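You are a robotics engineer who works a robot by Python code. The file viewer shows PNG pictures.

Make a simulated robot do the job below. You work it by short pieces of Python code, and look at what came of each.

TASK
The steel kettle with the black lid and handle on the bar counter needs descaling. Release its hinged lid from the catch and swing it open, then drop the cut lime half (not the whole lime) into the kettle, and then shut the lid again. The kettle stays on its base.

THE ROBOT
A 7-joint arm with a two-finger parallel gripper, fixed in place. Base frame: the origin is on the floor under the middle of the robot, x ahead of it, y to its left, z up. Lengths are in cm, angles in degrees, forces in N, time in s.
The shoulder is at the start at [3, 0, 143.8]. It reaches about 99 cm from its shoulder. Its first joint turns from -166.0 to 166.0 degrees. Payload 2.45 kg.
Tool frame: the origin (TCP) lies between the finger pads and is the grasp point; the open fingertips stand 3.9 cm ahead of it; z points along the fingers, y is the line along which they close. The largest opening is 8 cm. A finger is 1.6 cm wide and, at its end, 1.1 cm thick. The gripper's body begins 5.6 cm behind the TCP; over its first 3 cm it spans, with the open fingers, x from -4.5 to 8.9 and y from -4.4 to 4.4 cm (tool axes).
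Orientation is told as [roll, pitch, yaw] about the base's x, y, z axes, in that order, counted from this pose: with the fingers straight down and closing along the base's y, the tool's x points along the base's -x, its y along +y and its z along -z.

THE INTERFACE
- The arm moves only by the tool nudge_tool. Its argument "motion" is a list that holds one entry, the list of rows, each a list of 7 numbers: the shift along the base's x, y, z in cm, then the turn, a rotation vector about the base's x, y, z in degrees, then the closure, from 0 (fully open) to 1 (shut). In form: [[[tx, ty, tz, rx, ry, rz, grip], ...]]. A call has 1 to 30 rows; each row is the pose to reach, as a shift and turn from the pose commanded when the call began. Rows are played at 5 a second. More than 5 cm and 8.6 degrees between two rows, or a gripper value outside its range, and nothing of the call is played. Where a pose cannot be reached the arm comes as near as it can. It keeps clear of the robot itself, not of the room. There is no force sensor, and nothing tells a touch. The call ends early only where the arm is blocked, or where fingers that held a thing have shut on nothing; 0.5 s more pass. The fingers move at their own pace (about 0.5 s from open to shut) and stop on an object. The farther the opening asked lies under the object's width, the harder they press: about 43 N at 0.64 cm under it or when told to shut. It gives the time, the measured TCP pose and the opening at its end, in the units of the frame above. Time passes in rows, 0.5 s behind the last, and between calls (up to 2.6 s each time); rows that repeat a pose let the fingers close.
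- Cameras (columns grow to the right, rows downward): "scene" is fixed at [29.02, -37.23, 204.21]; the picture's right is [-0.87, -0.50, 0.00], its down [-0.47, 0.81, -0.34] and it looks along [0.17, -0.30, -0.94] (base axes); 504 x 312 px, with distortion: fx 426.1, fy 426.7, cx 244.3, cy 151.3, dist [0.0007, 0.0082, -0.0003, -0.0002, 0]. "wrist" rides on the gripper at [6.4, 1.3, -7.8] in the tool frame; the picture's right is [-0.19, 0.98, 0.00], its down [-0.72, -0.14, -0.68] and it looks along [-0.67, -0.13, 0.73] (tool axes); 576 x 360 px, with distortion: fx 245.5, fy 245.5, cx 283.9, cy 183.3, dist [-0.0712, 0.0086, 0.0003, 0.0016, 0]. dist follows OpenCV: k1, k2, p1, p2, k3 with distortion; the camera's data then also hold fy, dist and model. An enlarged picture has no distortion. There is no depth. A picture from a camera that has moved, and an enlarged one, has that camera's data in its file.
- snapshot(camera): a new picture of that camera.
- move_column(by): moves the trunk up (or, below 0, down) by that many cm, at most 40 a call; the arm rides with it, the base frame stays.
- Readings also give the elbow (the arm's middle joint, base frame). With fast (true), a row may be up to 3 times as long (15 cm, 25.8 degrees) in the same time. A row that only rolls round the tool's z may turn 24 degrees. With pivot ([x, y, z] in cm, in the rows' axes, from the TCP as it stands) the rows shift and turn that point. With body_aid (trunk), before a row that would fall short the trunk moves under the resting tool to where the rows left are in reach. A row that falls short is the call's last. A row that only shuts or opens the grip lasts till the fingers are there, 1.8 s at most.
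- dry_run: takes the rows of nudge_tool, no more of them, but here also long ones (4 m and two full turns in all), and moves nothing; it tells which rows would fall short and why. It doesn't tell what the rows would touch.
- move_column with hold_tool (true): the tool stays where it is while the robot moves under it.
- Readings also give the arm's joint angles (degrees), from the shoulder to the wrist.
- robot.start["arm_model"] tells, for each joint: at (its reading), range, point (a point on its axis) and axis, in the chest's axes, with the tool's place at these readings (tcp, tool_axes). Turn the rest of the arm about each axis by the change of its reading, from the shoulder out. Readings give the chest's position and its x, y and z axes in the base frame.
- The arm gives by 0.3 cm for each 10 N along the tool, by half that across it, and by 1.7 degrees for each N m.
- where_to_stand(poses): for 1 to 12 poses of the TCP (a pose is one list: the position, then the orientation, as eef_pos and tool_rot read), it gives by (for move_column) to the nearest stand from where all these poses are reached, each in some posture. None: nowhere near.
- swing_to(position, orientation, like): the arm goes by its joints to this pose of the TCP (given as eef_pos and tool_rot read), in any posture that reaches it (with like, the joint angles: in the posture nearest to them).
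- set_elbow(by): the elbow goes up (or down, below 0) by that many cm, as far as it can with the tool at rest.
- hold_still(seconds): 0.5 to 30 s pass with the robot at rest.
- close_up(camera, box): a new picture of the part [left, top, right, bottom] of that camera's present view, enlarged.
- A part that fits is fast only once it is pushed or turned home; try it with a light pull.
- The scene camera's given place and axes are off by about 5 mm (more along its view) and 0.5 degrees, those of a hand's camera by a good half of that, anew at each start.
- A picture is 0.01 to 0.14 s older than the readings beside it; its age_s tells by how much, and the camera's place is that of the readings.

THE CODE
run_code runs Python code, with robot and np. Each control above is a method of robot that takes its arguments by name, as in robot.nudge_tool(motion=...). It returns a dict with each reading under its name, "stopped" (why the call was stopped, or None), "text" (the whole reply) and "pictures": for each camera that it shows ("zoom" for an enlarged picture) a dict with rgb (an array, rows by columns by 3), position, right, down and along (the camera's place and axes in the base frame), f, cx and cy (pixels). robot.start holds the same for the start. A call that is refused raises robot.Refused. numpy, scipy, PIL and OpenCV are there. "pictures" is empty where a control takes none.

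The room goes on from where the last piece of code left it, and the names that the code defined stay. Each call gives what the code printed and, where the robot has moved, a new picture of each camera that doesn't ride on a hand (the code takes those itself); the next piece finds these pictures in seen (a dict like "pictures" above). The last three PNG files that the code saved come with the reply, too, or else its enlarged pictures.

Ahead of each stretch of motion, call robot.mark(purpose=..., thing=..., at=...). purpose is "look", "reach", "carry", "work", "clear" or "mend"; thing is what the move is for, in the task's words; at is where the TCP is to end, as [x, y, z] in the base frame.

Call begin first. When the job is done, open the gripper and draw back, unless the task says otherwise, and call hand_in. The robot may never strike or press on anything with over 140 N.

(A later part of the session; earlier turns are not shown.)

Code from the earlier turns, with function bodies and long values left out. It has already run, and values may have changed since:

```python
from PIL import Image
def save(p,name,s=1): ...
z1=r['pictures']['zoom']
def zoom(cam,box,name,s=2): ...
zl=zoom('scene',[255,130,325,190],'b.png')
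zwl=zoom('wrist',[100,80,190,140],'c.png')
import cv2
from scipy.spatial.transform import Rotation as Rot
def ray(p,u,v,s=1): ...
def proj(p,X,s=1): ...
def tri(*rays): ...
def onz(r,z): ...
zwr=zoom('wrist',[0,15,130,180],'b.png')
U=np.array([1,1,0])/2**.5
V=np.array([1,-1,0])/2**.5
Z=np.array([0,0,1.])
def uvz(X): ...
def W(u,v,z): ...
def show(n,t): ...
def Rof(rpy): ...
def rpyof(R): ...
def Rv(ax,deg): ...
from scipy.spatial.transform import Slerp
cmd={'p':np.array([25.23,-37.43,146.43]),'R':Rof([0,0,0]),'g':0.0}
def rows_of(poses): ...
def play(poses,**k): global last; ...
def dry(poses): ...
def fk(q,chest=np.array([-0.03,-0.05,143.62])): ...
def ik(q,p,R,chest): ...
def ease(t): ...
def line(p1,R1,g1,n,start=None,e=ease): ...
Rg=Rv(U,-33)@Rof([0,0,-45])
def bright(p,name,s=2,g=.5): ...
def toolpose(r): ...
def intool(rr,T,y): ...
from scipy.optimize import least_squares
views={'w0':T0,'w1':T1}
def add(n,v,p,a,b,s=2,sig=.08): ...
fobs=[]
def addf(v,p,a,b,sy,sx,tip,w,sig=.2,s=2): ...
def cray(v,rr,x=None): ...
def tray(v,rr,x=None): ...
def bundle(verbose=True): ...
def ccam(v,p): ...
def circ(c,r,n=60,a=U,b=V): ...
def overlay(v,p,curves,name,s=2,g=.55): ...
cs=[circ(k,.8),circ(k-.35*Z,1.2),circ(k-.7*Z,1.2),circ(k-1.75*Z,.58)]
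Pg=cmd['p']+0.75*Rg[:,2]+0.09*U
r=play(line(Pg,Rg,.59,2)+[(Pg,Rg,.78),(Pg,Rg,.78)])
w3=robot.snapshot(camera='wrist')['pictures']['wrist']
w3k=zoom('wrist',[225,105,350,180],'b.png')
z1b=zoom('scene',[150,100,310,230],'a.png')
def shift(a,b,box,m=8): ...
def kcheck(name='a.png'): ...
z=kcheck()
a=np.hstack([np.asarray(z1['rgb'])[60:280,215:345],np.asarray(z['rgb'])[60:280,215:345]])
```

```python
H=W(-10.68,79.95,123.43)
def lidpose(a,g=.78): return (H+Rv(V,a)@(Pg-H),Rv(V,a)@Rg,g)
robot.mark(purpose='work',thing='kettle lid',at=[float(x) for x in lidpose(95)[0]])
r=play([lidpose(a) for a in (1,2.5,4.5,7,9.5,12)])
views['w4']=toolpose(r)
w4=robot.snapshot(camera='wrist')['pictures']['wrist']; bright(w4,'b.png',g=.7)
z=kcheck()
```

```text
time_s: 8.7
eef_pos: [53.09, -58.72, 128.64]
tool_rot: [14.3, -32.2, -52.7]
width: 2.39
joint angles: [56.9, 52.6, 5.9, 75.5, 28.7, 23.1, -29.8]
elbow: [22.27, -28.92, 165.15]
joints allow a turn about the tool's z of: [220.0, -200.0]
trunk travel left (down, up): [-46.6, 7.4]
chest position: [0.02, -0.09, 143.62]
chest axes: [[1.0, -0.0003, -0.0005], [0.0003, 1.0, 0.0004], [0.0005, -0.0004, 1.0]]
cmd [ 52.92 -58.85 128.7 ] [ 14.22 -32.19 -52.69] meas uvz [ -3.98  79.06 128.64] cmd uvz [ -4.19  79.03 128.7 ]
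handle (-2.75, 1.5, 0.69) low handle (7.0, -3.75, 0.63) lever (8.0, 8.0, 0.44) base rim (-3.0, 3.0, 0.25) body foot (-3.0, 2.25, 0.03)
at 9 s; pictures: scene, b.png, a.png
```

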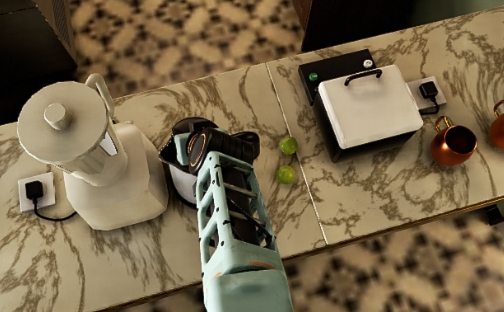

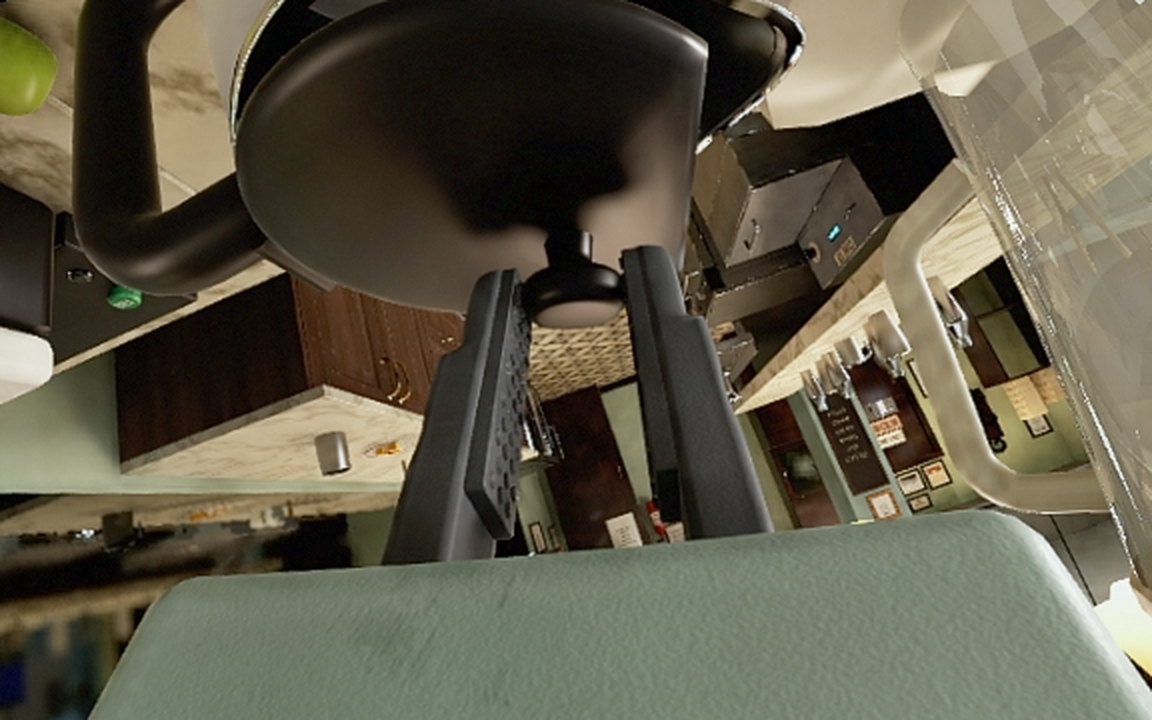

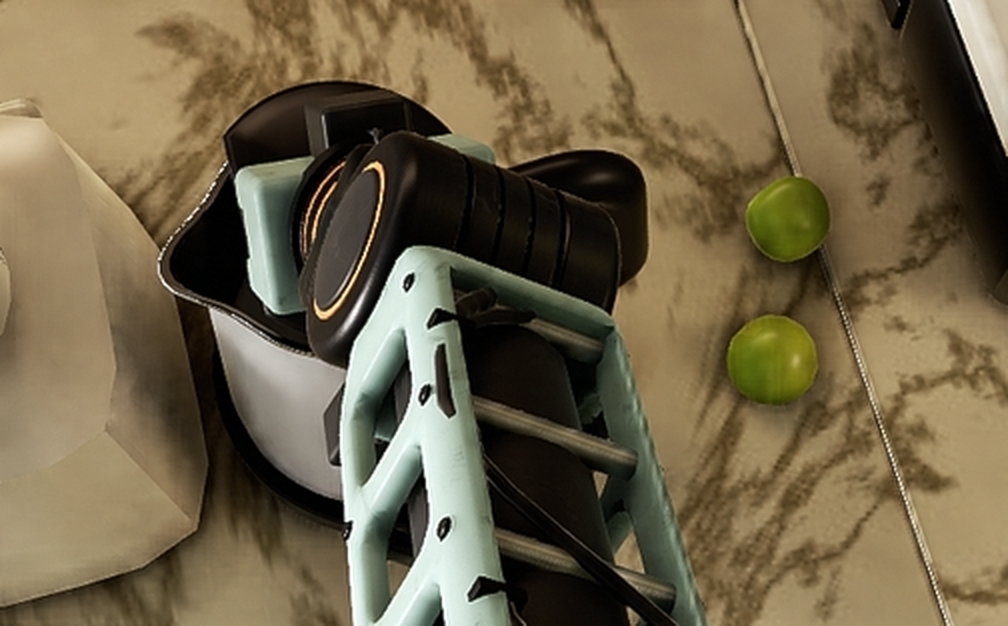

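```python
zA=z
r=play([lidpose(a) for a in (15,20,26,32,38,44,50,56,62,68,72.5,75)])
views['w5']=toolpose(r)
w5=robot.snapshot(camera='wrist')['pictures']['wrist']; bright(w5,'b.png',g=.7)
def kcheck(name='a.png'):
    z=zoom('scene',[150,100,310,230],name)
    print('spout',shift(z1,z,(76,110,105,150)),'gauge',shift(z1,z,(165,195,212,250)),'base rim',shift(z1,z,(130,240,160,268),4))
    return z
z=kcheck()
```

```text
time_s: 11.6
eef_pos: [47.29, -64.69, 131.44]
tool_rot: [77.4, -7.8, -77.1]
width: 2.39
joint angles: [84.6, 74.8, 35.1, 53.5, 51.8, 61.4, -34.0]
elbow: [9.14, -39.86, 151.39]
joints allow a turn about the tool's z of: [210.0, -170.0]
trunk travel left (down, up): [-46.6, 7.4]
chest position: [0.01, -0.05, 143.62]
chest axes: [[1.0, 0.0, -0.0005], [0.0, 1.0, 0.0001], [0.0005, -0.0001, 1.0]]
cmd [ 47.09 -64.68 131.6 ] [ 77.33  -8.1  -77.1 ] meas uvz [-12.3   79.18 131.44] cmd uvz [-12.43  79.03 131.6 ]
spout (-2.25, 3.25, 0.86) gauge (-1.25, 2.5, 0.99) base rim (0.75, 3.5, 0.96)
at 12 s; pictures: scene, b.png, a.png
```

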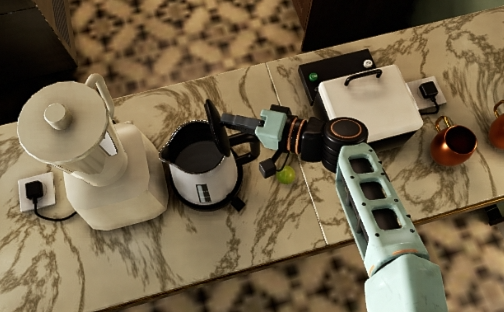

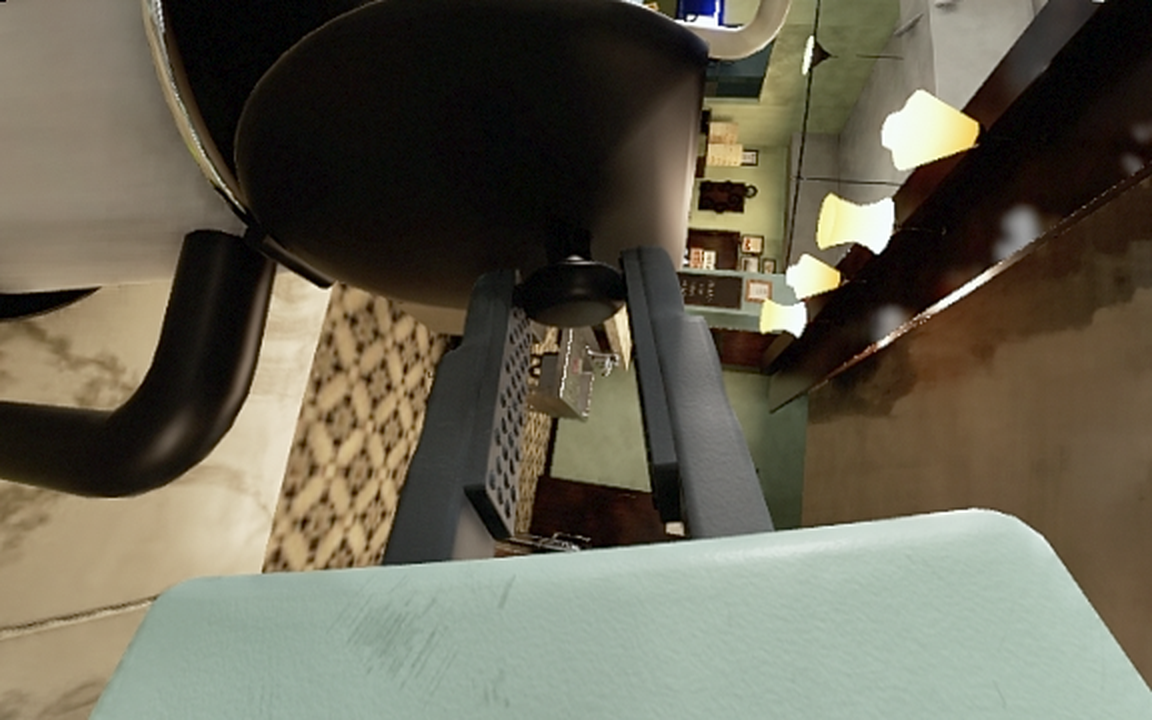

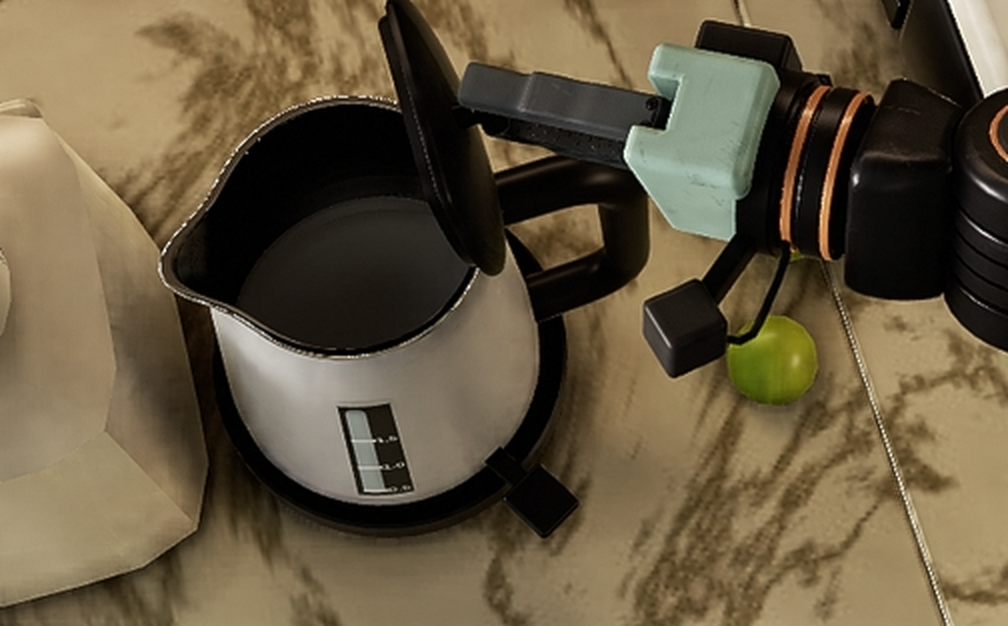

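```python
z75=z
r=play([lidpose(a) for a in (78,82,85,87)])
w6=robot.snapshot(camera='wrist')['pictures']['wrist']; bright(w6,'b.png',g=.7)
z=kcheck()
```

```text
time_s: 12.7
eef_pos: [45.93, -65.92, 131.35]
tool_rot: [87.1, -2.1, -77.8]
width: 2.39
joint angles: [85.6, 81.0, 38.0, 47.0, 55.0, 68.5, -30.6]
elbow: [8.43, -40.26, 147.1]
joints allow a turn about the tool's z of: [200.0, -150.0]
trunk travel left (down, up): [-46.6, 7.4]
chest position: [-0.04, -0.04, 143.63]
chest axes: [[1.0, 0.0, -0.0002], [0.0, 1.0, 0.0], [0.0002, 0.0, 1.0]]
cmd [ 45.92 -65.85 131.06] [ 87.48  -1.63 -77.96] meas uvz [-14.14  79.09 131.35] cmd uvz [-14.1   79.03 131.06]
spout (4.5, 0.25, 0.77) gauge (2.25, 1.25, 0.84) base rim (0.25, 2.0, 0.97)
at 13 s; pictures: scene, b.png, a.png
```

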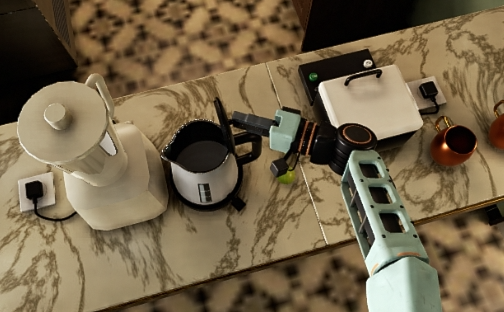

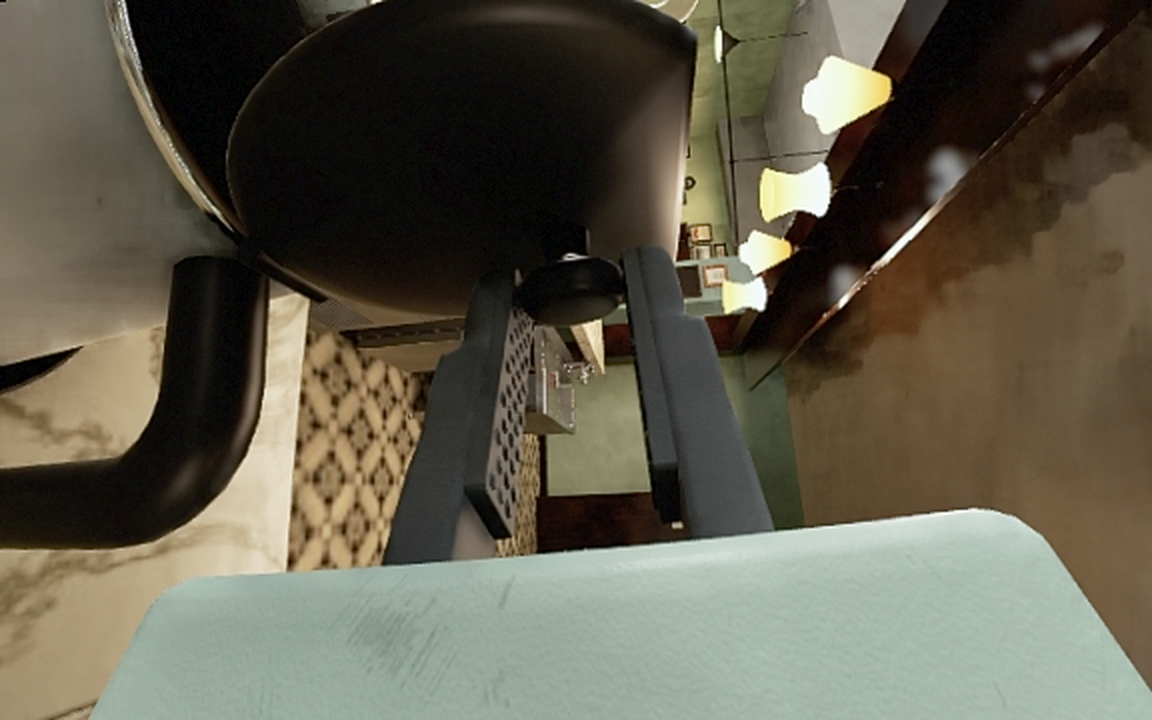

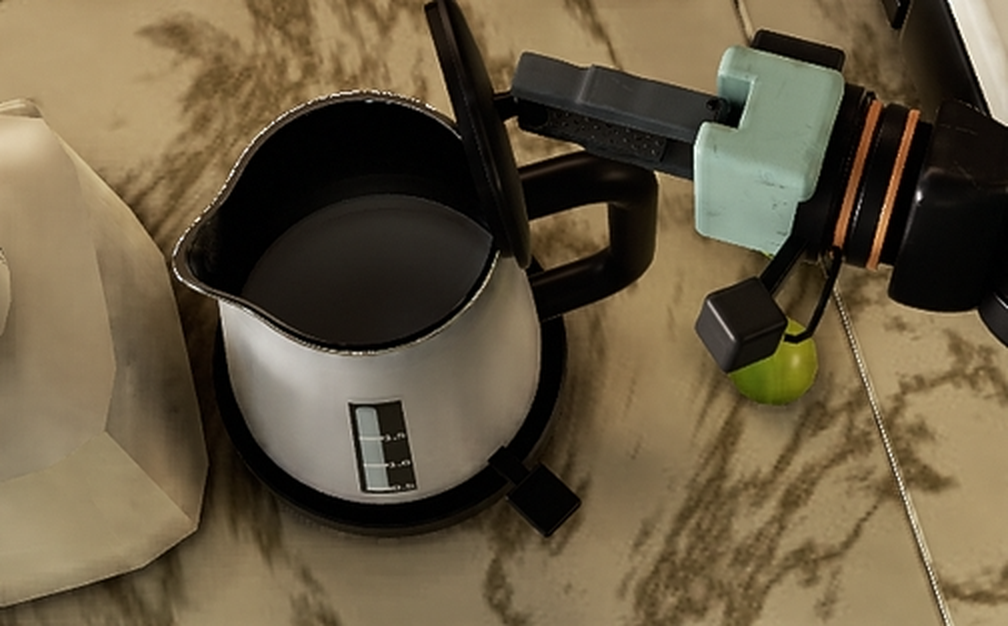

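```python
robot.mark(purpose='mend',thing='kettle lid',at=[float(x) for x in lidpose(81.5)[0]])
r=play([lidpose(a) for a in (85,83,81.5)])
w7=robot.snapshot(camera='wrist')['pictures']['wrist']; bright(w7,'b.png',g=.7)
z=kcheck()
```

```text
time_s: 13.6
eef_pos: [46.56, -65.28, 131.31]
tool_rot: [83.4, -4.2, -77.7]
width: 2.39
joint angles: [85.3, 78.5, 36.9, 49.8, 53.8, 65.7, -32.2]
elbow: [8.53, -40.11, 148.58]
joints allow a turn about the tool's z of: [210.0, -150.0]
trunk travel left (down, up): [-46.6, 7.4]
chest position: [0.01, -0.04, 143.63]
chest axes: [[1.0, 0.0, -0.0005], [0.0, 1.0, 0.0], [0.0005, 0.0, 1.0]]
cmd [ 46.45 -65.32 131.35] [ 82.86  -4.62 -77.71] meas uvz [-13.24  79.08 131.31] cmd uvz [-13.35  79.03 131.35]
spout (-0.75, 1.25, 0.91) gauge (-1.0, 1.5, 0.99) base rim (0.25, 1.5, 0.98)
at 14 s; pictures: scene, b.png, a.png
```

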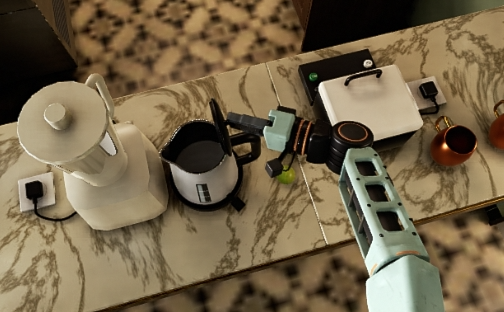

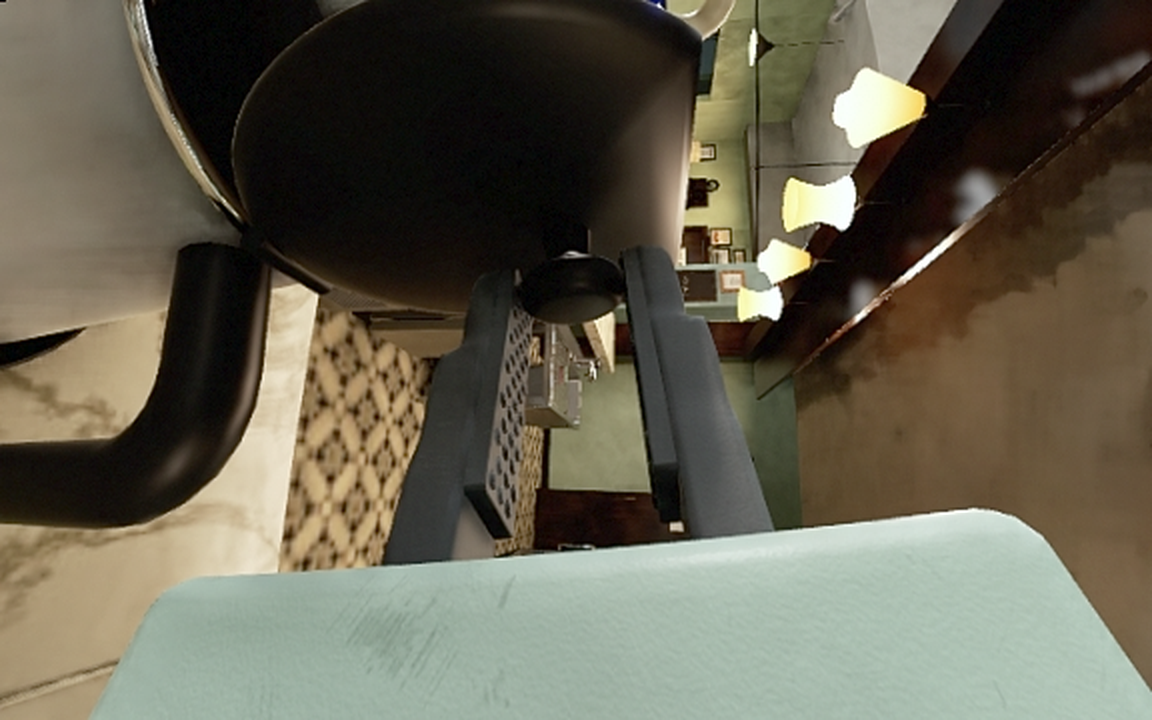

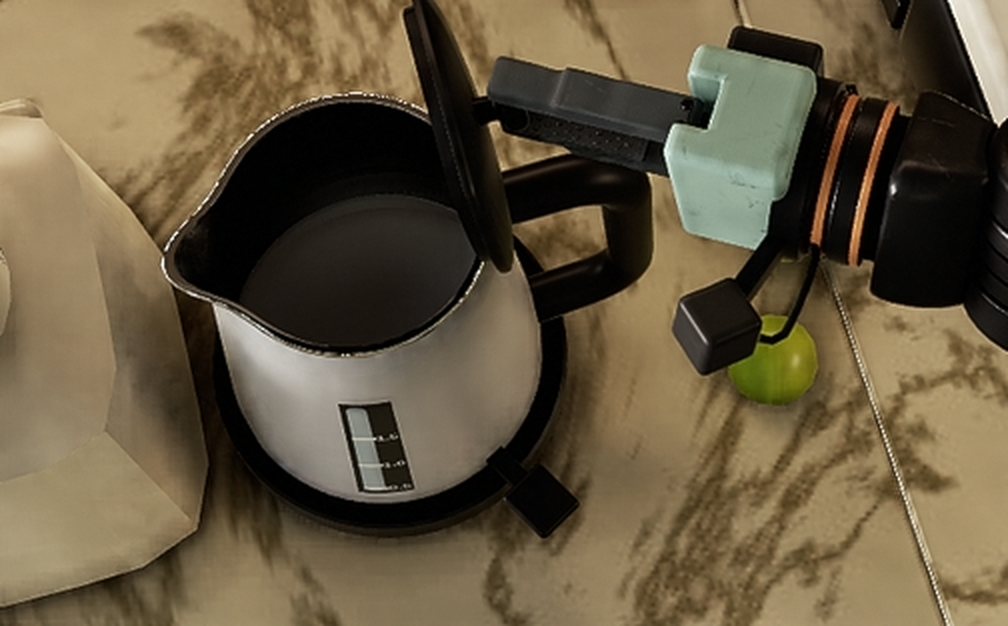

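```python
def contour(p,seed):
    a=np.asarray(p['rgb']).astype(float)
    m=((a[...,1]-a[...,2])/(a[...,1]+8)>.62)&(a[...,1]>.85*a[...,0])
    m=cv2.morphologyEx(m.astype('uint8'),cv2.MORPH_OPEN,np.ones((3,3)))
    cs_,_=cv2.findContours(m,cv2.RETR_EXTERNAL,cv2.CHAIN_APPROX_NONE)
    c=max(cs_,key=lambda c:cv2.pointPolygonTest(cv2.convexHull(c),(float(seed[0]),float(seed[1])),True))
    return c[:,0].astype(float)
th=np.linspace(0,2*np.pi,36,endpoint=False);D=np.stack([np.cos(th),np.sin(th)])
def shape(x,half):
    ph=np.linspace(0 if half else -np.pi/2,np.pi/2,25 if half else 49)[:,None];t=np.linspace(0,2*np.pi,72)[None]
    return np.stack([x[3]*np.cos(ph)*np.cos(t),x[3]*np.cos(ph)*np.sin(t),x[4]*np.sin(ph)+0*t],-1).reshape(-1,3)+x[:3]
def fit(vw,x0,half):
    cons=[(ccam(v,p),(contour(p,s)@D).max(0)+.5) for v,p,s in vw]
    f=lambda x:np.concatenate([((proj(c,shape(x,half))@D).max(0)-h)/c['f']*np.linalg.norm(x[:3]-c['position']) for c,h in cons])
    s=least_squares(f,x0,diff_step=1e-4);print('half' if half else 'whole',uvz(s.x[:3]),s.x[3:],'rms',round(np.sqrt(np.mean(s.fun**2)),3));return s.x
vn=[('s',zl,(230,233)),('w0',zwl,(351,148))];vf=[('s',zl,(246,80)),('w0',zwl,(225,257))]
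print('near');xn=fit(vn,[35.6,-69.7,103,2.3,2.3],True);fit(vn,[35.6,-69.7,103,2.3,2.3],False)
print('far');fit(vf,[38.4,-76,104,2.3,2.3],True);xf=fit(vf,[38.4,-76,104,2.3,2.3],False)
show('handle outer',onz(cray('s',ray(z1,325,92)),120.5))
```

```text
near
half [-23.48  74.9  102.28] [2.34 2.46] rms 0.029
whole [-23.44  74.83 102.72] [2.34 1.74] rms 0.047
far
half [-26.32  81.73 103.44] [2.16 3.18] rms 0.084
whole [-26.25  81.57 104.27] [2.14 2.26] rms 0.056
handle outer [ 43.53 -68.34 120.5 ] uvz [-17.54  79.11 120.5 ]
at 14 s; pictures: none, as the robot has not moved
```

```python
p,R,_=lidpose(81.5)
pb=p-3.5*R[:,2]
robot.mark(purpose='clear',thing='kettle lid',at=[float(x) for x in pb])
r=play([(p,R,.5)]+line(pb,R,.45,4,start=(p,R,.5)))
views['w8']=toolpose(r)
w8=robot.snapshot(camera='wrist')['pictures']['wrist']; bright(w8,'b.png',g=.6)
z=kcheck();zopen=z
o,d=cray('s',ray(z,368,196,2))
for zz in (118,115,112,109,106): show('disc edge',onz((o,d),zz))
```

```text
time_s: 15.5
eef_pos: [43.09, -66.14, 131.73]
tool_rot: [82.9, -4.4, -77.7]
width: 4.36
joint angles: [88.4, 77.2, 36.3, 51.7, 53.2, 67.5, -32.6]
elbow: [6.44, -39.97, 149.47]
joints allow a turn about the tool's z of: [210.0, -150.0]
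trunk travel left (down, up): [-46.6, 7.4]
chest position: [-0.02, -0.08, 143.62]
chest axes: [[1.0, 0.0, -0.0003], [0.0, 1.0, 0.0003], [0.0003, -0.0003, 1.0]]
cmd [ 43.05 -66.03 131.79] [ 82.86  -4.62 -77.71] meas uvz [-16.3   77.24 131.73] cmd uvz [-16.25  77.13 131.79]
spout (-0.75, 1.25, 0.89) gauge (-1.0, 1.25, 0.99) base rim (0.0, 1.25, 0.98)
disc edge [ 54.76 -62.44 118.  ] uvz [ -5.43  82.87 118.  ] 
disc edge [ 55.65 -63.31 115.  ] uvz [ -5.42  84.12 115.  ] 
disc edge [ 56.53 -64.18 112.  ] uvz [ -5.41  85.36 112.  ] 
disc edge [ 57.42 -65.06 109.  ] uvz [ -5.4  86.6 109. ] 
disc edge [ 58.31 -65.93 106.  ] uvz [ -5.39  87.85 106.  ]
at 16 s; pictures: scene, b.png, a.png
```

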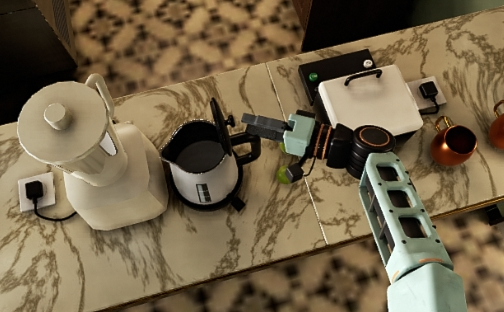

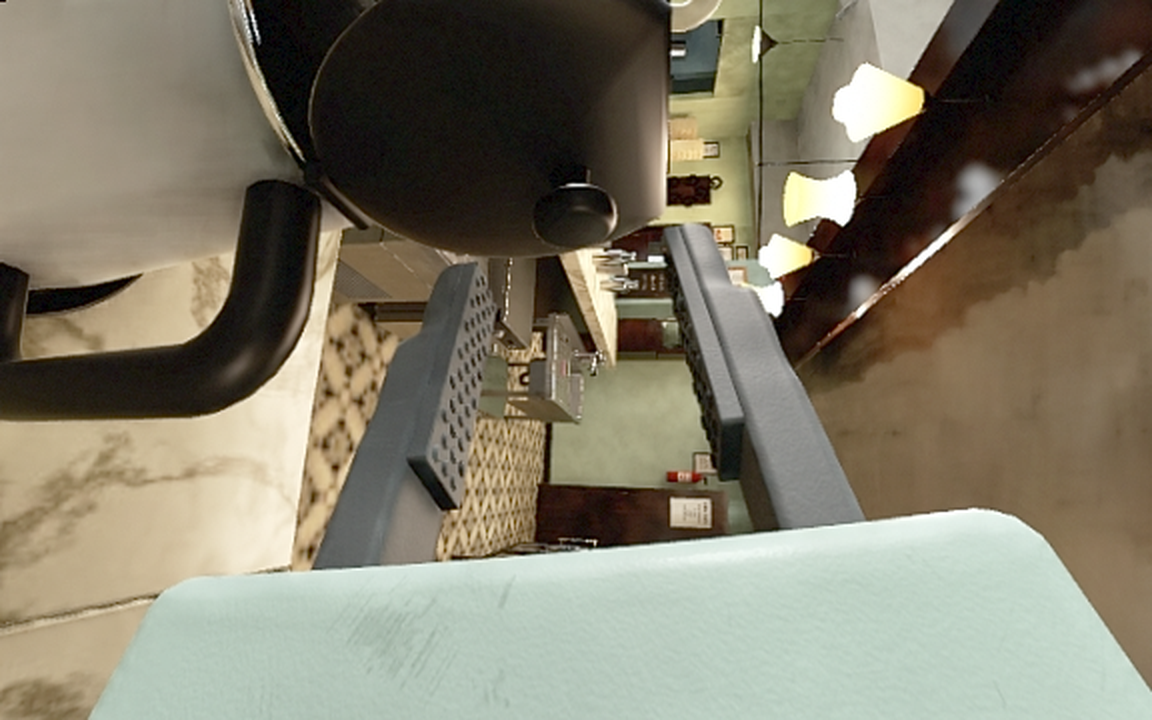

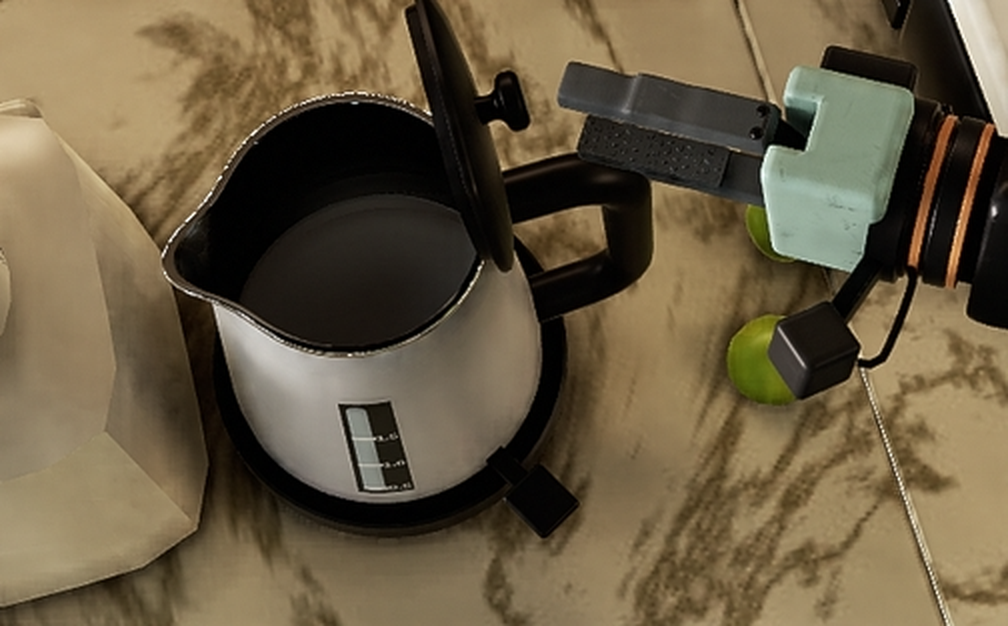

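```python
def tipz(w): return float(np.interp(w,[0,2.4,3.44,4.79,6,8.01],[2.5,2.6,2.71,2.92,3.2,3.87]))
def box(x,y,z,st=.6):
    g=np.stack(np.meshgrid(*[np.linspace(a,b,max(2,int((b-a)/st)+1)) for a,b in(x,y,z)],indexing='ij'),-1).reshape(-1,3);return g
def hand(w):
    t=tipz(w);h=w/2
    return {'fing':np.vstack([box((-.8,.8),(h,h+1.1),(t-3,t)),box((-.8,.8),(-h-1.1,-h),(t-3,t)),box((-.9,.9),(h,h+1.8),(-5.6,t-3)),box((-.9,.9),(-h-1.8,-h),(-5.6,t-3))]),
    'body':box((-4.5,4.5),(-4.5,4.5),(-11,-5.6),1),'cam':box((4.5,9.2),(-.7,3.3),(-11,-6),1),'wrist':box((-4.5,4.5),(-4.5,4.5),(-25,-11),1.5)}
def seg(P,a,b):
    a=np.array(a);b=np.array(b);t=np.clip((P-a)@(b-a)/((b-a)@(b-a)),0,1);return np.linalg.norm(P-a-t[:,None]*(b-a),axis=1)
def ext(a,b): return np.where((a>0)&(b>0),np.hypot(a,b),np.maximum(a,b))
def obst(P,lid=80):
    u,v,z=P.T; rr=np.hypot(u+4.6,v-79.9); ro=np.interp(z,[104,123.2],[7.8,5.9])
    c,s=np.cos(np.radians(lid)),np.sin(np.radians(lid)); lu=(u+10.65)*c+(z-123.42)*s; lz=-(u+10.65)*s+(z-123.42)*c
    return {'kettle':ext(np.abs(rr-ro+.2)-.25,z-123.3),
    'handle':np.minimum.reduce([seg(P,(-11.5,79.9,122),(-16.3,79.9,121.5)),seg(P,(-16.6,79.9,121),(-16.6,79.9,110)),seg(P,(-16.3,79.9,109),(-12,79.9,108))])-1.25,
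    'lid':ext(np.maximum(np.hypot(lu-6.05,v-79.9)-5.8,lu-10.35),np.abs(lz-.2)-.7),'knob':ext(np.hypot(lu-7.41,v-79.9)-1.2,np.abs(lz-1.8)-.9),
    'till':ext(ext(u+35.7,74-v),z-115),'blender':ext(np.hypot(u-15.5,v-81.5)-np.where(z>120,8,11),z-146),'whole':np.linalg.norm(P-uvz(xf[:3]),axis=1)-2.3,'counter':z-102.27}
M=np.array([U,V,Z])
def clear(poses,lid=80,lim=3,extra=None):
    best={}
    for i,(p,R,g) in enumerate(poses):
        hd=hand(8*(1-g))
        if extra is not None: hd['held']=extra
        for n,pts in hd.items():
            for o,d in obst((pts@R.T+p)@M.T,lid).items():
                if d.min()<best.get((n,o),(lim,))[0]:best[(n,o)]=(round(float(d.min()),2),i)
    print(best)
def curve(ctrl,R1,g1,n,rs=(0,1),gs=(0,1),start=None,e=ease):
    p0,Ra,g0=start if start else (cmd['p'],cmd['R'],cmd['g'])
    C=np.array([p0]+list(ctrl));tt=np.linspace(0,1,400)
    from math import comb
    m=len(C)-1;B=sum(comb(m,i)*np.outer((1-tt)**(m-i)*tt**i,C[i]) for i in range(m+1))
    L=np.r_[0,np.cumsum(np.linalg.norm(np.diff(B,axis=0),axis=1))];L/=L[-1]
    sl=Slerp([0,1],Rot.from_matrix([Ra,R1]));out=[]
    for i in range(n):
        t=(i+1)/n;s=e(t);f=lambda a:e(float(np.clip((t-a[0])/(a[1]-a[0]),0,1)))
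        out.append((np.array([np.interp(s,L,B[:,k]) for k in range(3)]),sl(f(rs)).as_matrix(),g0+(g1-g0)*f(gs)))
    return out
def trap(t,a=.25):
    k=1/(1-a)
    return k*t*t/(2*a) if t<a else (1-k*(1-t)**2/(2*a) if t>1-a else k*(t-a/2))
def steps(poses):
    P=[(cmd['p'],cmd['R'],0)]+poses
    print('max step',max(np.linalg.norm(a[0]-b[0]) for a,b in zip(P,P[1:])),max(np.degrees(Rot.from_matrix(a[1]@b[1].T).magnitude()) for a,b in zip(P,P[1:])))
Rl=Rv(U,-14)@Rof([0,0,-45])
Lc=xn[:3]
Pl=Lc+.15*V+.4*Z-2.9*Rl[:,2]
Plp=Pl-4.5*Rl[:,2]
path=curve([W(-24,73,131),W(-24.5,71.5,122),Plp],Rl,.2,15,rs=(0,.9),e=trap)
steps(path);clear(path+[(Pl,Rl,.3)]);dry(path+[(Pl,Rl,.3)])
```

```text
max step 2.3619756618247703 8.227892489024283
{('fing', 'knob'): (2.38, 0), ('fing', 'counter'): (0.02, 15), ('body', 'handle'): (2.23, 15)}
every row is in reach
at 16 s; pictures: scene
```

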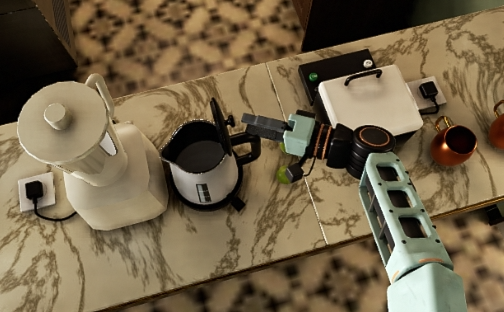

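```python
robot.mark(purpose='reach',thing='cut lime half',at=[float(x) for x in Pl])
r=play(path)
views['w9']=toolpose(r)
w9=robot.snapshot(camera='wrist')['pictures']['wrist']; bright(w9,'a.png',g=.8)
w9l=zoom('wrist',[205,70,370,215],'b.png')
overlay('w9',w9l,[circ(Lc,2.34)],'b.png',g=.8)
```

```text
time_s: 19.7
eef_pos: [35.2, -68.23, 109.98]
tool_rot: [-0.2, -13.9, -44.9]
width: 6.49
joint angles: [64.3, 73.7, -3.6, 57.3, 13.6, 36.6, -30.1]
elbow: [20.09, -36.16, 151.11]
joints allow a turn about the tool's z of: [220.0, -170.0]
trunk travel left (down, up): [-46.6, 7.4]
chest position: [-0.03, -0.07, 143.62]
chest axes: [[1.0, 0.0, -0.0002], [0.0, 1.0, 0.0002], [0.0002, -0.0002, 1.0]]
cmd [ 35.2  -68.4  109.86] [  0. -14. -45.] meas uvz [-23.36  73.14 109.98] cmd uvz [-23.48  73.26 109.86]
at 20 s; pictures: scene, a.png, b.png
```

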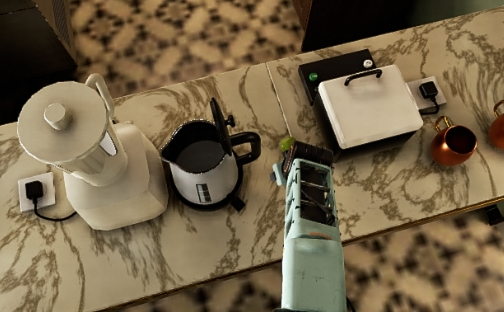

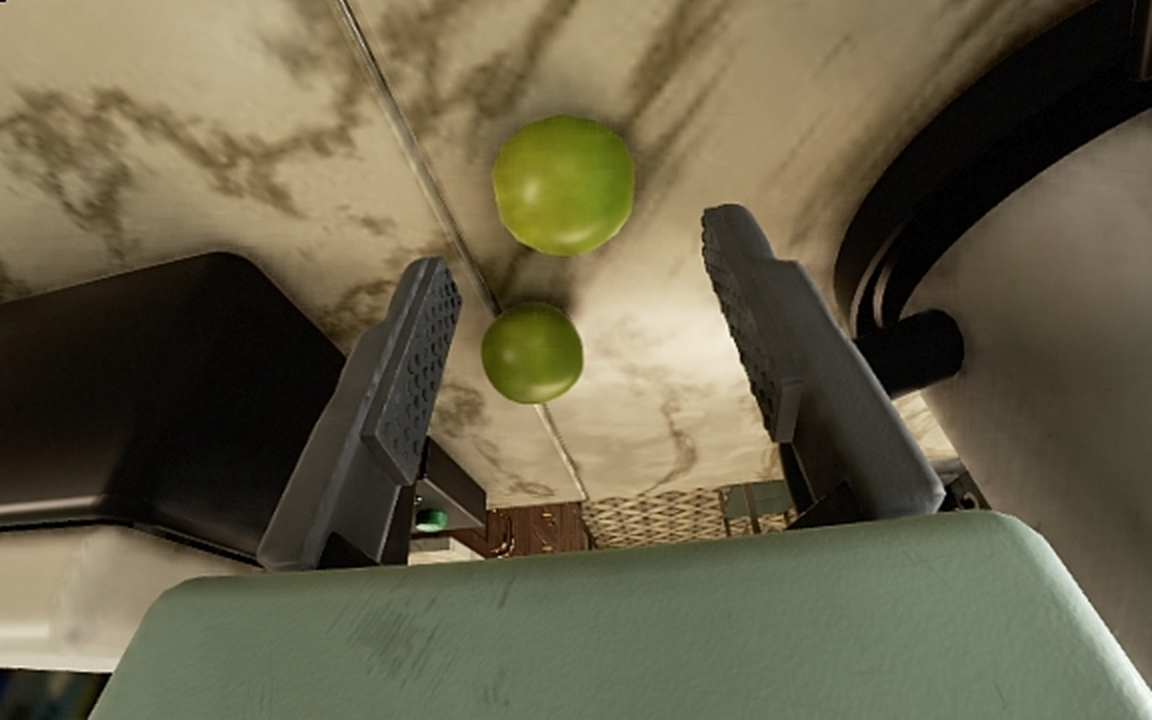

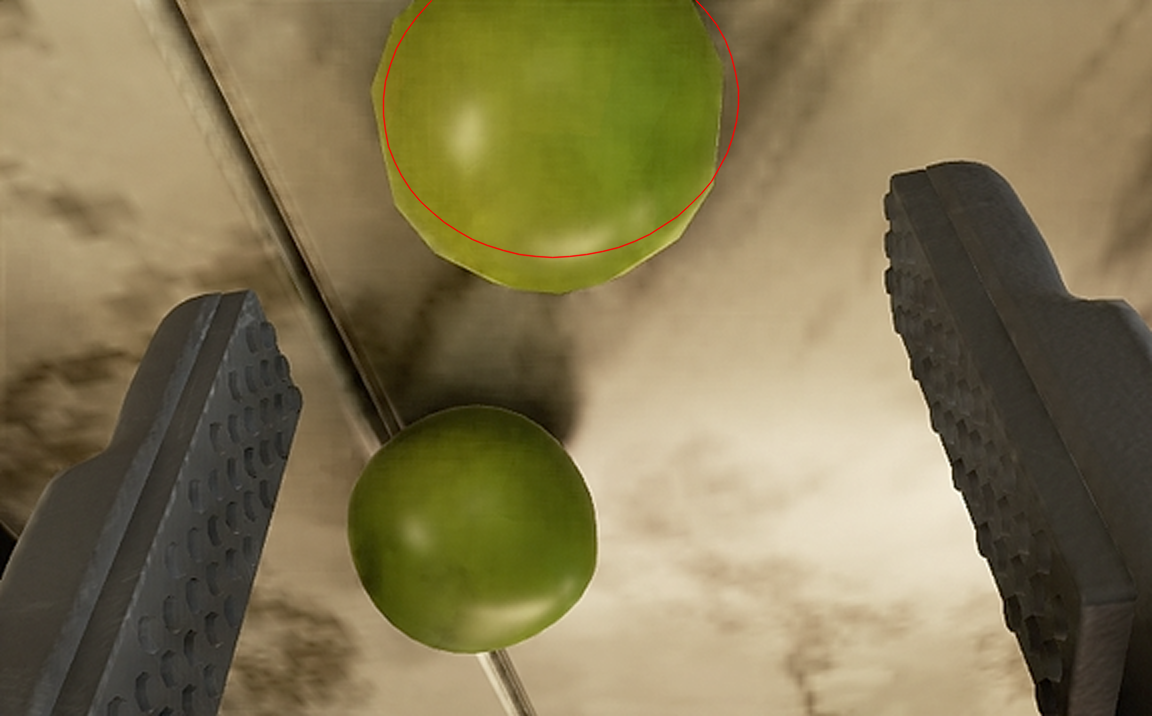

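```python
w9m=zoom('wrist',[215,45,350,140],'b.png')
vn3=vn+[('w9',w9m,(288,180))];vf3=vf+[('w9',w9l,(236,265))]
print('near');xn=fit(vn3,xn,True);fit(vn3,xn,False)
print('far');fit(vf3,xf,True);xf=fit(vf3,xf,False)
def ortho(v,p,z,u0=-34,u1=-14,v0=64,v1=80,res=.05):
    uu,vv=np.meshgrid(np.arange(u0,u1,res),np.arange(v0,v1,res))
    X=uu.reshape(-1,1)*U+vv.reshape(-1,1)*V+z*Z
    m=proj(ccam(v,p),X).reshape(*uu.shape,2).astype('float32')
    return cv2.remap(np.asarray(p['rgb']).astype('uint8'),m[...,0],m[...,1],cv2.INTER_LINEAR)
oa=ortho('w9',w9,102.27);ob=ortho('w0',zwr,102.27);oc=ortho('s',z1,102.27)
Image.fromarray(np.hstack([oa,ob,oc])).save('a.png')
def hp(a): a=cv2.cvtColor(a,cv2.COLOR_RGB2GRAY).astype('float32');return cv2.GaussianBlur(a,(0,0),2)-cv2.GaussianBlur(a,(0,0),14)
A,B,C=hp(oa),hp(ob),hp(oc);k_=0
for (uc,vc) in [(-31,74.5),(-30.5,72),(-27.5,73),(-25,69.5),(-21,69.5),(-18,70.5),(-27.5,70.5)]:
    i,j=int((vc-64)/.05),int((uc+34)/.05);h=30;m=14
    out=[]
    for O in (B,C):
        res=cv2.matchTemplate(O[i-h-m:i+h+m,j-h-m:j+h+m],A[i-h:i+h,j-h:j+h],cv2.TM_CCOEFF_NORMED);_,mx,_,l=cv2.minMaxLoc(res);out.append((round((l[0]-m)*.05,2),round((l[1]-m)*.05,2),round(mx,2)))
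    print(uc,vc,out)
```

```text
near
half [-23.56  75.02 101.99] [2.36 2.39] rms 0.074
whole [-23.54  74.95 102.4 ] [2.35 1.76] rms 0.085
far
half [-26.44  82.   102.99] [2.21 2.97] rms 0.15
whole [-26.37  81.82 103.8 ] [2.18 2.11] rms 0.111
-31 74.5 [(-0.1, 0.2, 0.98), (-0.1, 0.2, 0.97)]
-30.5 72 [(-0.1, 0.1, 1.0), (-0.05, 0.15, 0.99)]
-27.5 73 [(0.05, 0.1, 0.94), (0.15, 0.1, 0.89)]
-25 69.5 [(0.1, 0.05, 0.5), (0.2, 0.05, 0.52)]
-21 69.5 [(0.6, -0.5, 0.49), (0.7, -0.45, 0.51)]
-18 70.5 [(0.35, -0.2, 0.19), (0.45, -0.2, 0.25)]
-27.5 70.5 [(0.0, 0.05, 0.8), (0.1, 0.05, 0.68)]
at 20 s; pictures: b.png, a.png
```

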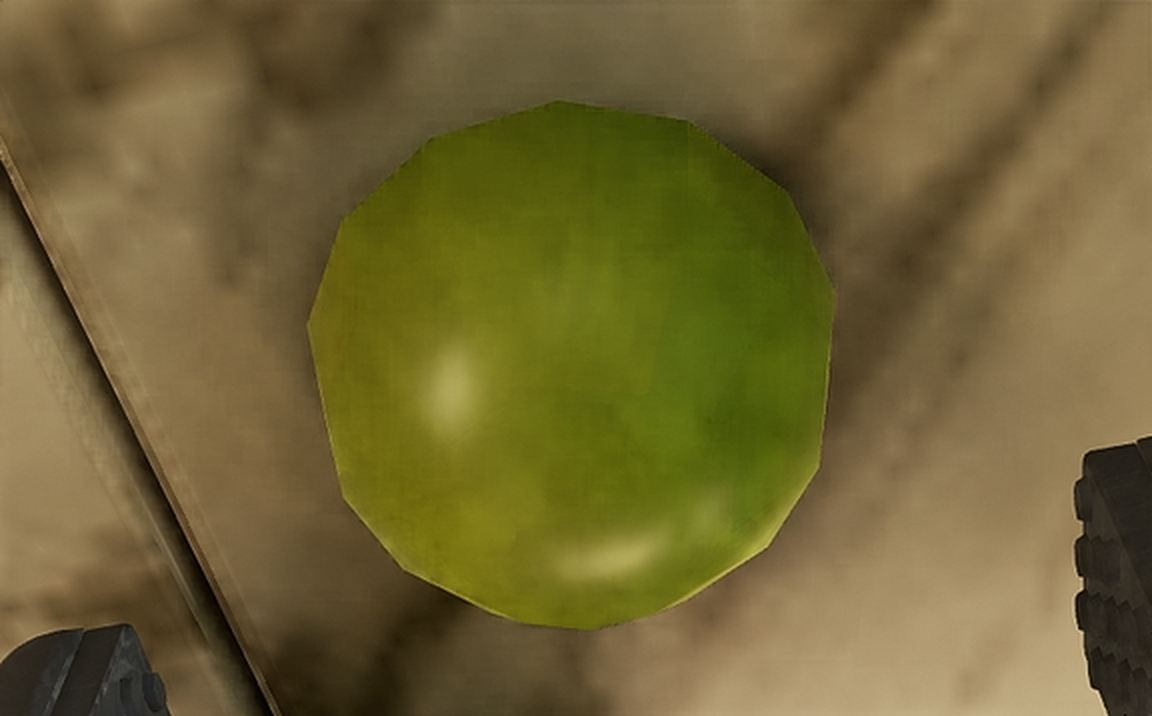

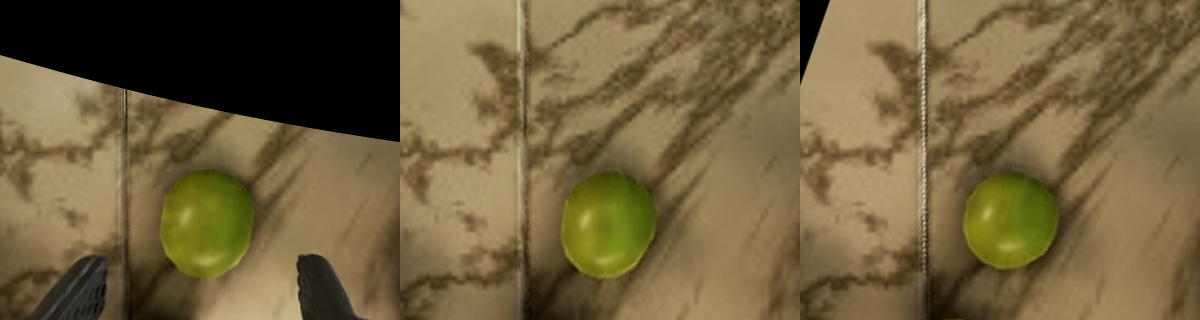

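```python
def marble(v,p,z,cells,tag,thr=.9):
    kw=dict(u0=-38,u1=-12,v0=64,v1=92)
    A,B,C=[hp(ortho(a,b,z,**kw)) for a,b in((v,p),('w0',zwr),('s',z1))]
    for (uc,vc) in cells:
        i,j=int((vc-64)/.05),int((uc+38)/.05);h=20;m=10;out=[]
        for O in (B,C):
            res=cv2.matchTemplate(O[i-h-m:i+h+m,j-h-m:j+h+m],A[i-h:i+h,j-h:j+h],cv2.TM_CCOEFF_NORMED);_,mx,_,l=cv2.minMaxLoc(res);out.append((round((l[0]-m)*.05,2),round((l[1]-m)*.05,2),round(mx,2)))
        ok=min(o[2] for o in out)>thr and max(abs(o[k]) for o in out for k in(0,1))<.4
        print(uc,vc,out,ok)
        if ok:
            n='c_%s_%g_%g'%(tag,uc,vc)
            add(n,v,p,*proj(ccam(v,p),W(uc,vc,z))[0],1,.15)
            add(n,'w0',zwr,*proj(ccam('w0',zwr),W(uc+out[0][0],vc+out[0][1],z))[0],1,.05)
            add(n,'s',z1,*proj(ccam('s',z1),W(uc+out[1][0],vc+out[1][1],z))[0],1,.03)
marble('w9',w9,102.0,[(-33,71.5),(-31,71.8),(-29,71.5),(-33.5,73),(-26.2,70.2),(-24.4,71.2),(-22.8,70.8),(-20.3,72),(-19.6,73.8),(-15.7,72.6),(-26.2,72)],'a',.85)
add('c_seamfar','w9',w9,585,500,sig=.25)
addf('w9',w9l,251,290,-1,1,1,6.49);addf('w9',w9l,891,176,1,1,1,6.49);addf('w9',w9l,301,400,-1,-1,1,6.49,.3)
bundle()
xn=fit(vn3,xn,True);fit(vn3,xn,False);fit(vf3,xf,True);xf=fit(vf3,xf,False)
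```

```text
-33 71.5 [(-0.05, 0.15, 1.0), (0.0, 0.05, 0.98)] True
-31 71.8 [(-0.05, 0.15, 1.0), (0.05, 0.05, 1.0)] True
-29 71.5 [(0.05, 0.1, 0.96), (0.05, 0.05, 0.94)] True
-33.5 73 [(-0.05, 0.15, 0.99), (0.0, 0.05, 0.98)] True
-26.2 70.2 [(0.05, 0.15, 0.68), (0.1, 0.05, 0.69)] False
-24.4 71.2 [(0.0, 0.15, 0.97), (0.1, 0.05, 0.97)] True
-22.8 70.8 [(0.0, 0.15, 0.72), (0.1, 0.05, 0.73)] False
-20.3 72 [(0.15, 0.05, 0.98), (0.2, 0.0, 0.98)] True
-19.6 73.8 [(0.1, 0.15, 0.99), (0.2, 0.05, 0.98)] True
-15.7 72.6 [(0.35, -0.25, 0.19), (0.5, -0.35, 0.11)] False
-26.2 72 [(0.0, 0.15, 0.99), (0.1, 0.05, 0.99)] True
cost 23.037835778758584 scene [ 0.26  0.04 -0.09 -0.21 -0.3  -0.06] wrist [ 0.13 -0.2   0.12  0.05  0.   -0.18] [0.07 0.03 0.14 0.12 0.14 0.16] counter,halfw,len,gap [101.83   0.74   5.94   0.09] [0.16 0.02 0.08 0.03]
w0 [ 0.    0.02  0.02 -0.03 -0.05 -0.01  3.84]
w1 [-0.01 -0.01 -0.02  0.05  0.02  0.    2.91]
w2 [-0.02 -0.01 -0.02  0.    0.   -0.01  2.7 ]
w3 [ 0.  0. -0. -0. -0. -0.  3.]
w4 [ 0.  0. -0.  0.  0. -0.  3.]
w5 [ 0. -0. -0.  0. -0.  0.  3.]
w8 [ 0. -0.  0.  0.  0.  0.  3.]
w9 [ 0.03  0.    0.01  0.   -0.01  0.07  3.61]
bill [-38.07  97.94 105.98] [0.13 0.29 0.29]
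blc [  8.01  75.11 118.17] [0.31 0.17 0.34]
c_a_-19.6_73.8 [-19.53  73.92 101.83] [0.11 0.12 0.17]
c_a_-20.3_72 [-20.22  72.08 101.8 ] [0.11 0.12 0.18]
c_a_-24.4_71.2 [-24.42  71.3  101.83] [0.1  0.12 0.18]
c_a_-26.2_72 [-26.24  72.11 101.83] [0.09 0.13 0.18]
c_a_-29_71.5 [-29.07  71.6  101.82] [0.09 0.13 0.18]
c_a_-31_71.8 [-31.11  71.91 101.83] [0.09 0.13 0.18]
c_a_-33.5_73 [-33.64  73.12 101.82] [0.09 0.14 0.17]
c_a_-33_71.5 [-33.14  71.61 101.83] [0.09 0.13 0.17]
c_bf [  7.01  74.48 101.83] [0.32 0.26 0.19]
c_mark [-22.3   62.02 101.83] [0.15 0.16 0.19]
c_seamfar [-27.8  107.58 101.82] [0.14 0.26 0.18]
c_seamnear [-27.69  56.22 101.82] [0.11 0.11 0.19]
cf [ -0.37  83.67 123.75] [0.17 0.17 0.18]
cn [ -0.34  75.91 123.45] [0.17 0.14 0.2 ]
hf [-10.73  81.39 123.38] [0.1  0.16 0.13]
hfoot [-41.54  88.95 115.46] [0.15 0.38 0.36]
hn [-10.75  78.58 123.37] [0.09 0.15 0.13]
knob [ -3.3   79.93 126.09] [0.12 0.14 0.12]
sp [  3.57  80.18 122.67] [0.3  0.21 0.41]
half [-23.61  75.04 101.88] [2.36 2.43] rms 0.03
whole [-23.59  74.97 102.29] [2.35 1.8 ] rms 0.046
half [-26.49  82.   102.92] [2.21 2.98] rms 0.129
whole [-26.42  81.83 103.73] [2.18 2.12] rms 0.083
at 20 s; pictures: none, as the robot has not moved
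```

```python
def onx(v,rr,x=.74):
    o,d=tray(v,rr);return o+d*(x-o[0])/d[0]
for v,rr,sy,sx,tip,w,sig in fobs:
    if tip and sx==1: print(v,w,onx(v,rr))
print(2.39,onx('w3',ray(w3k,306,283,2)),onx('w3',ray(w3k,789,201,2)))
print(4.36,onx('w8',ray(w8,477,263,2)),onx('w8',ray(w8,665,229,2)))
```

```text
w1 4.79 [ 0.74 -2.51  2.89]
w1 4.79 [0.74 2.52 2.92]
w0 8.01 [ 0.74 -4.11  3.83]
w0 8.01 [0.74 3.98 3.79]
w2 3.44 [ 0.74 -1.7   2.73]
w2 3.44 [0.74 2.   2.73]
w9 6.49 [ 0.74 -3.34  3.61]
w9 6.49 [0.74 3.36 3.61]
2.39 [ 0.74 -1.35  2.12] [0.74 1.1  2.11]
4.36 [ 0.74 -2.22  2.88] [0.74 2.42 2.95]
at 20 s; pictures: none, as the robot has not moved
```

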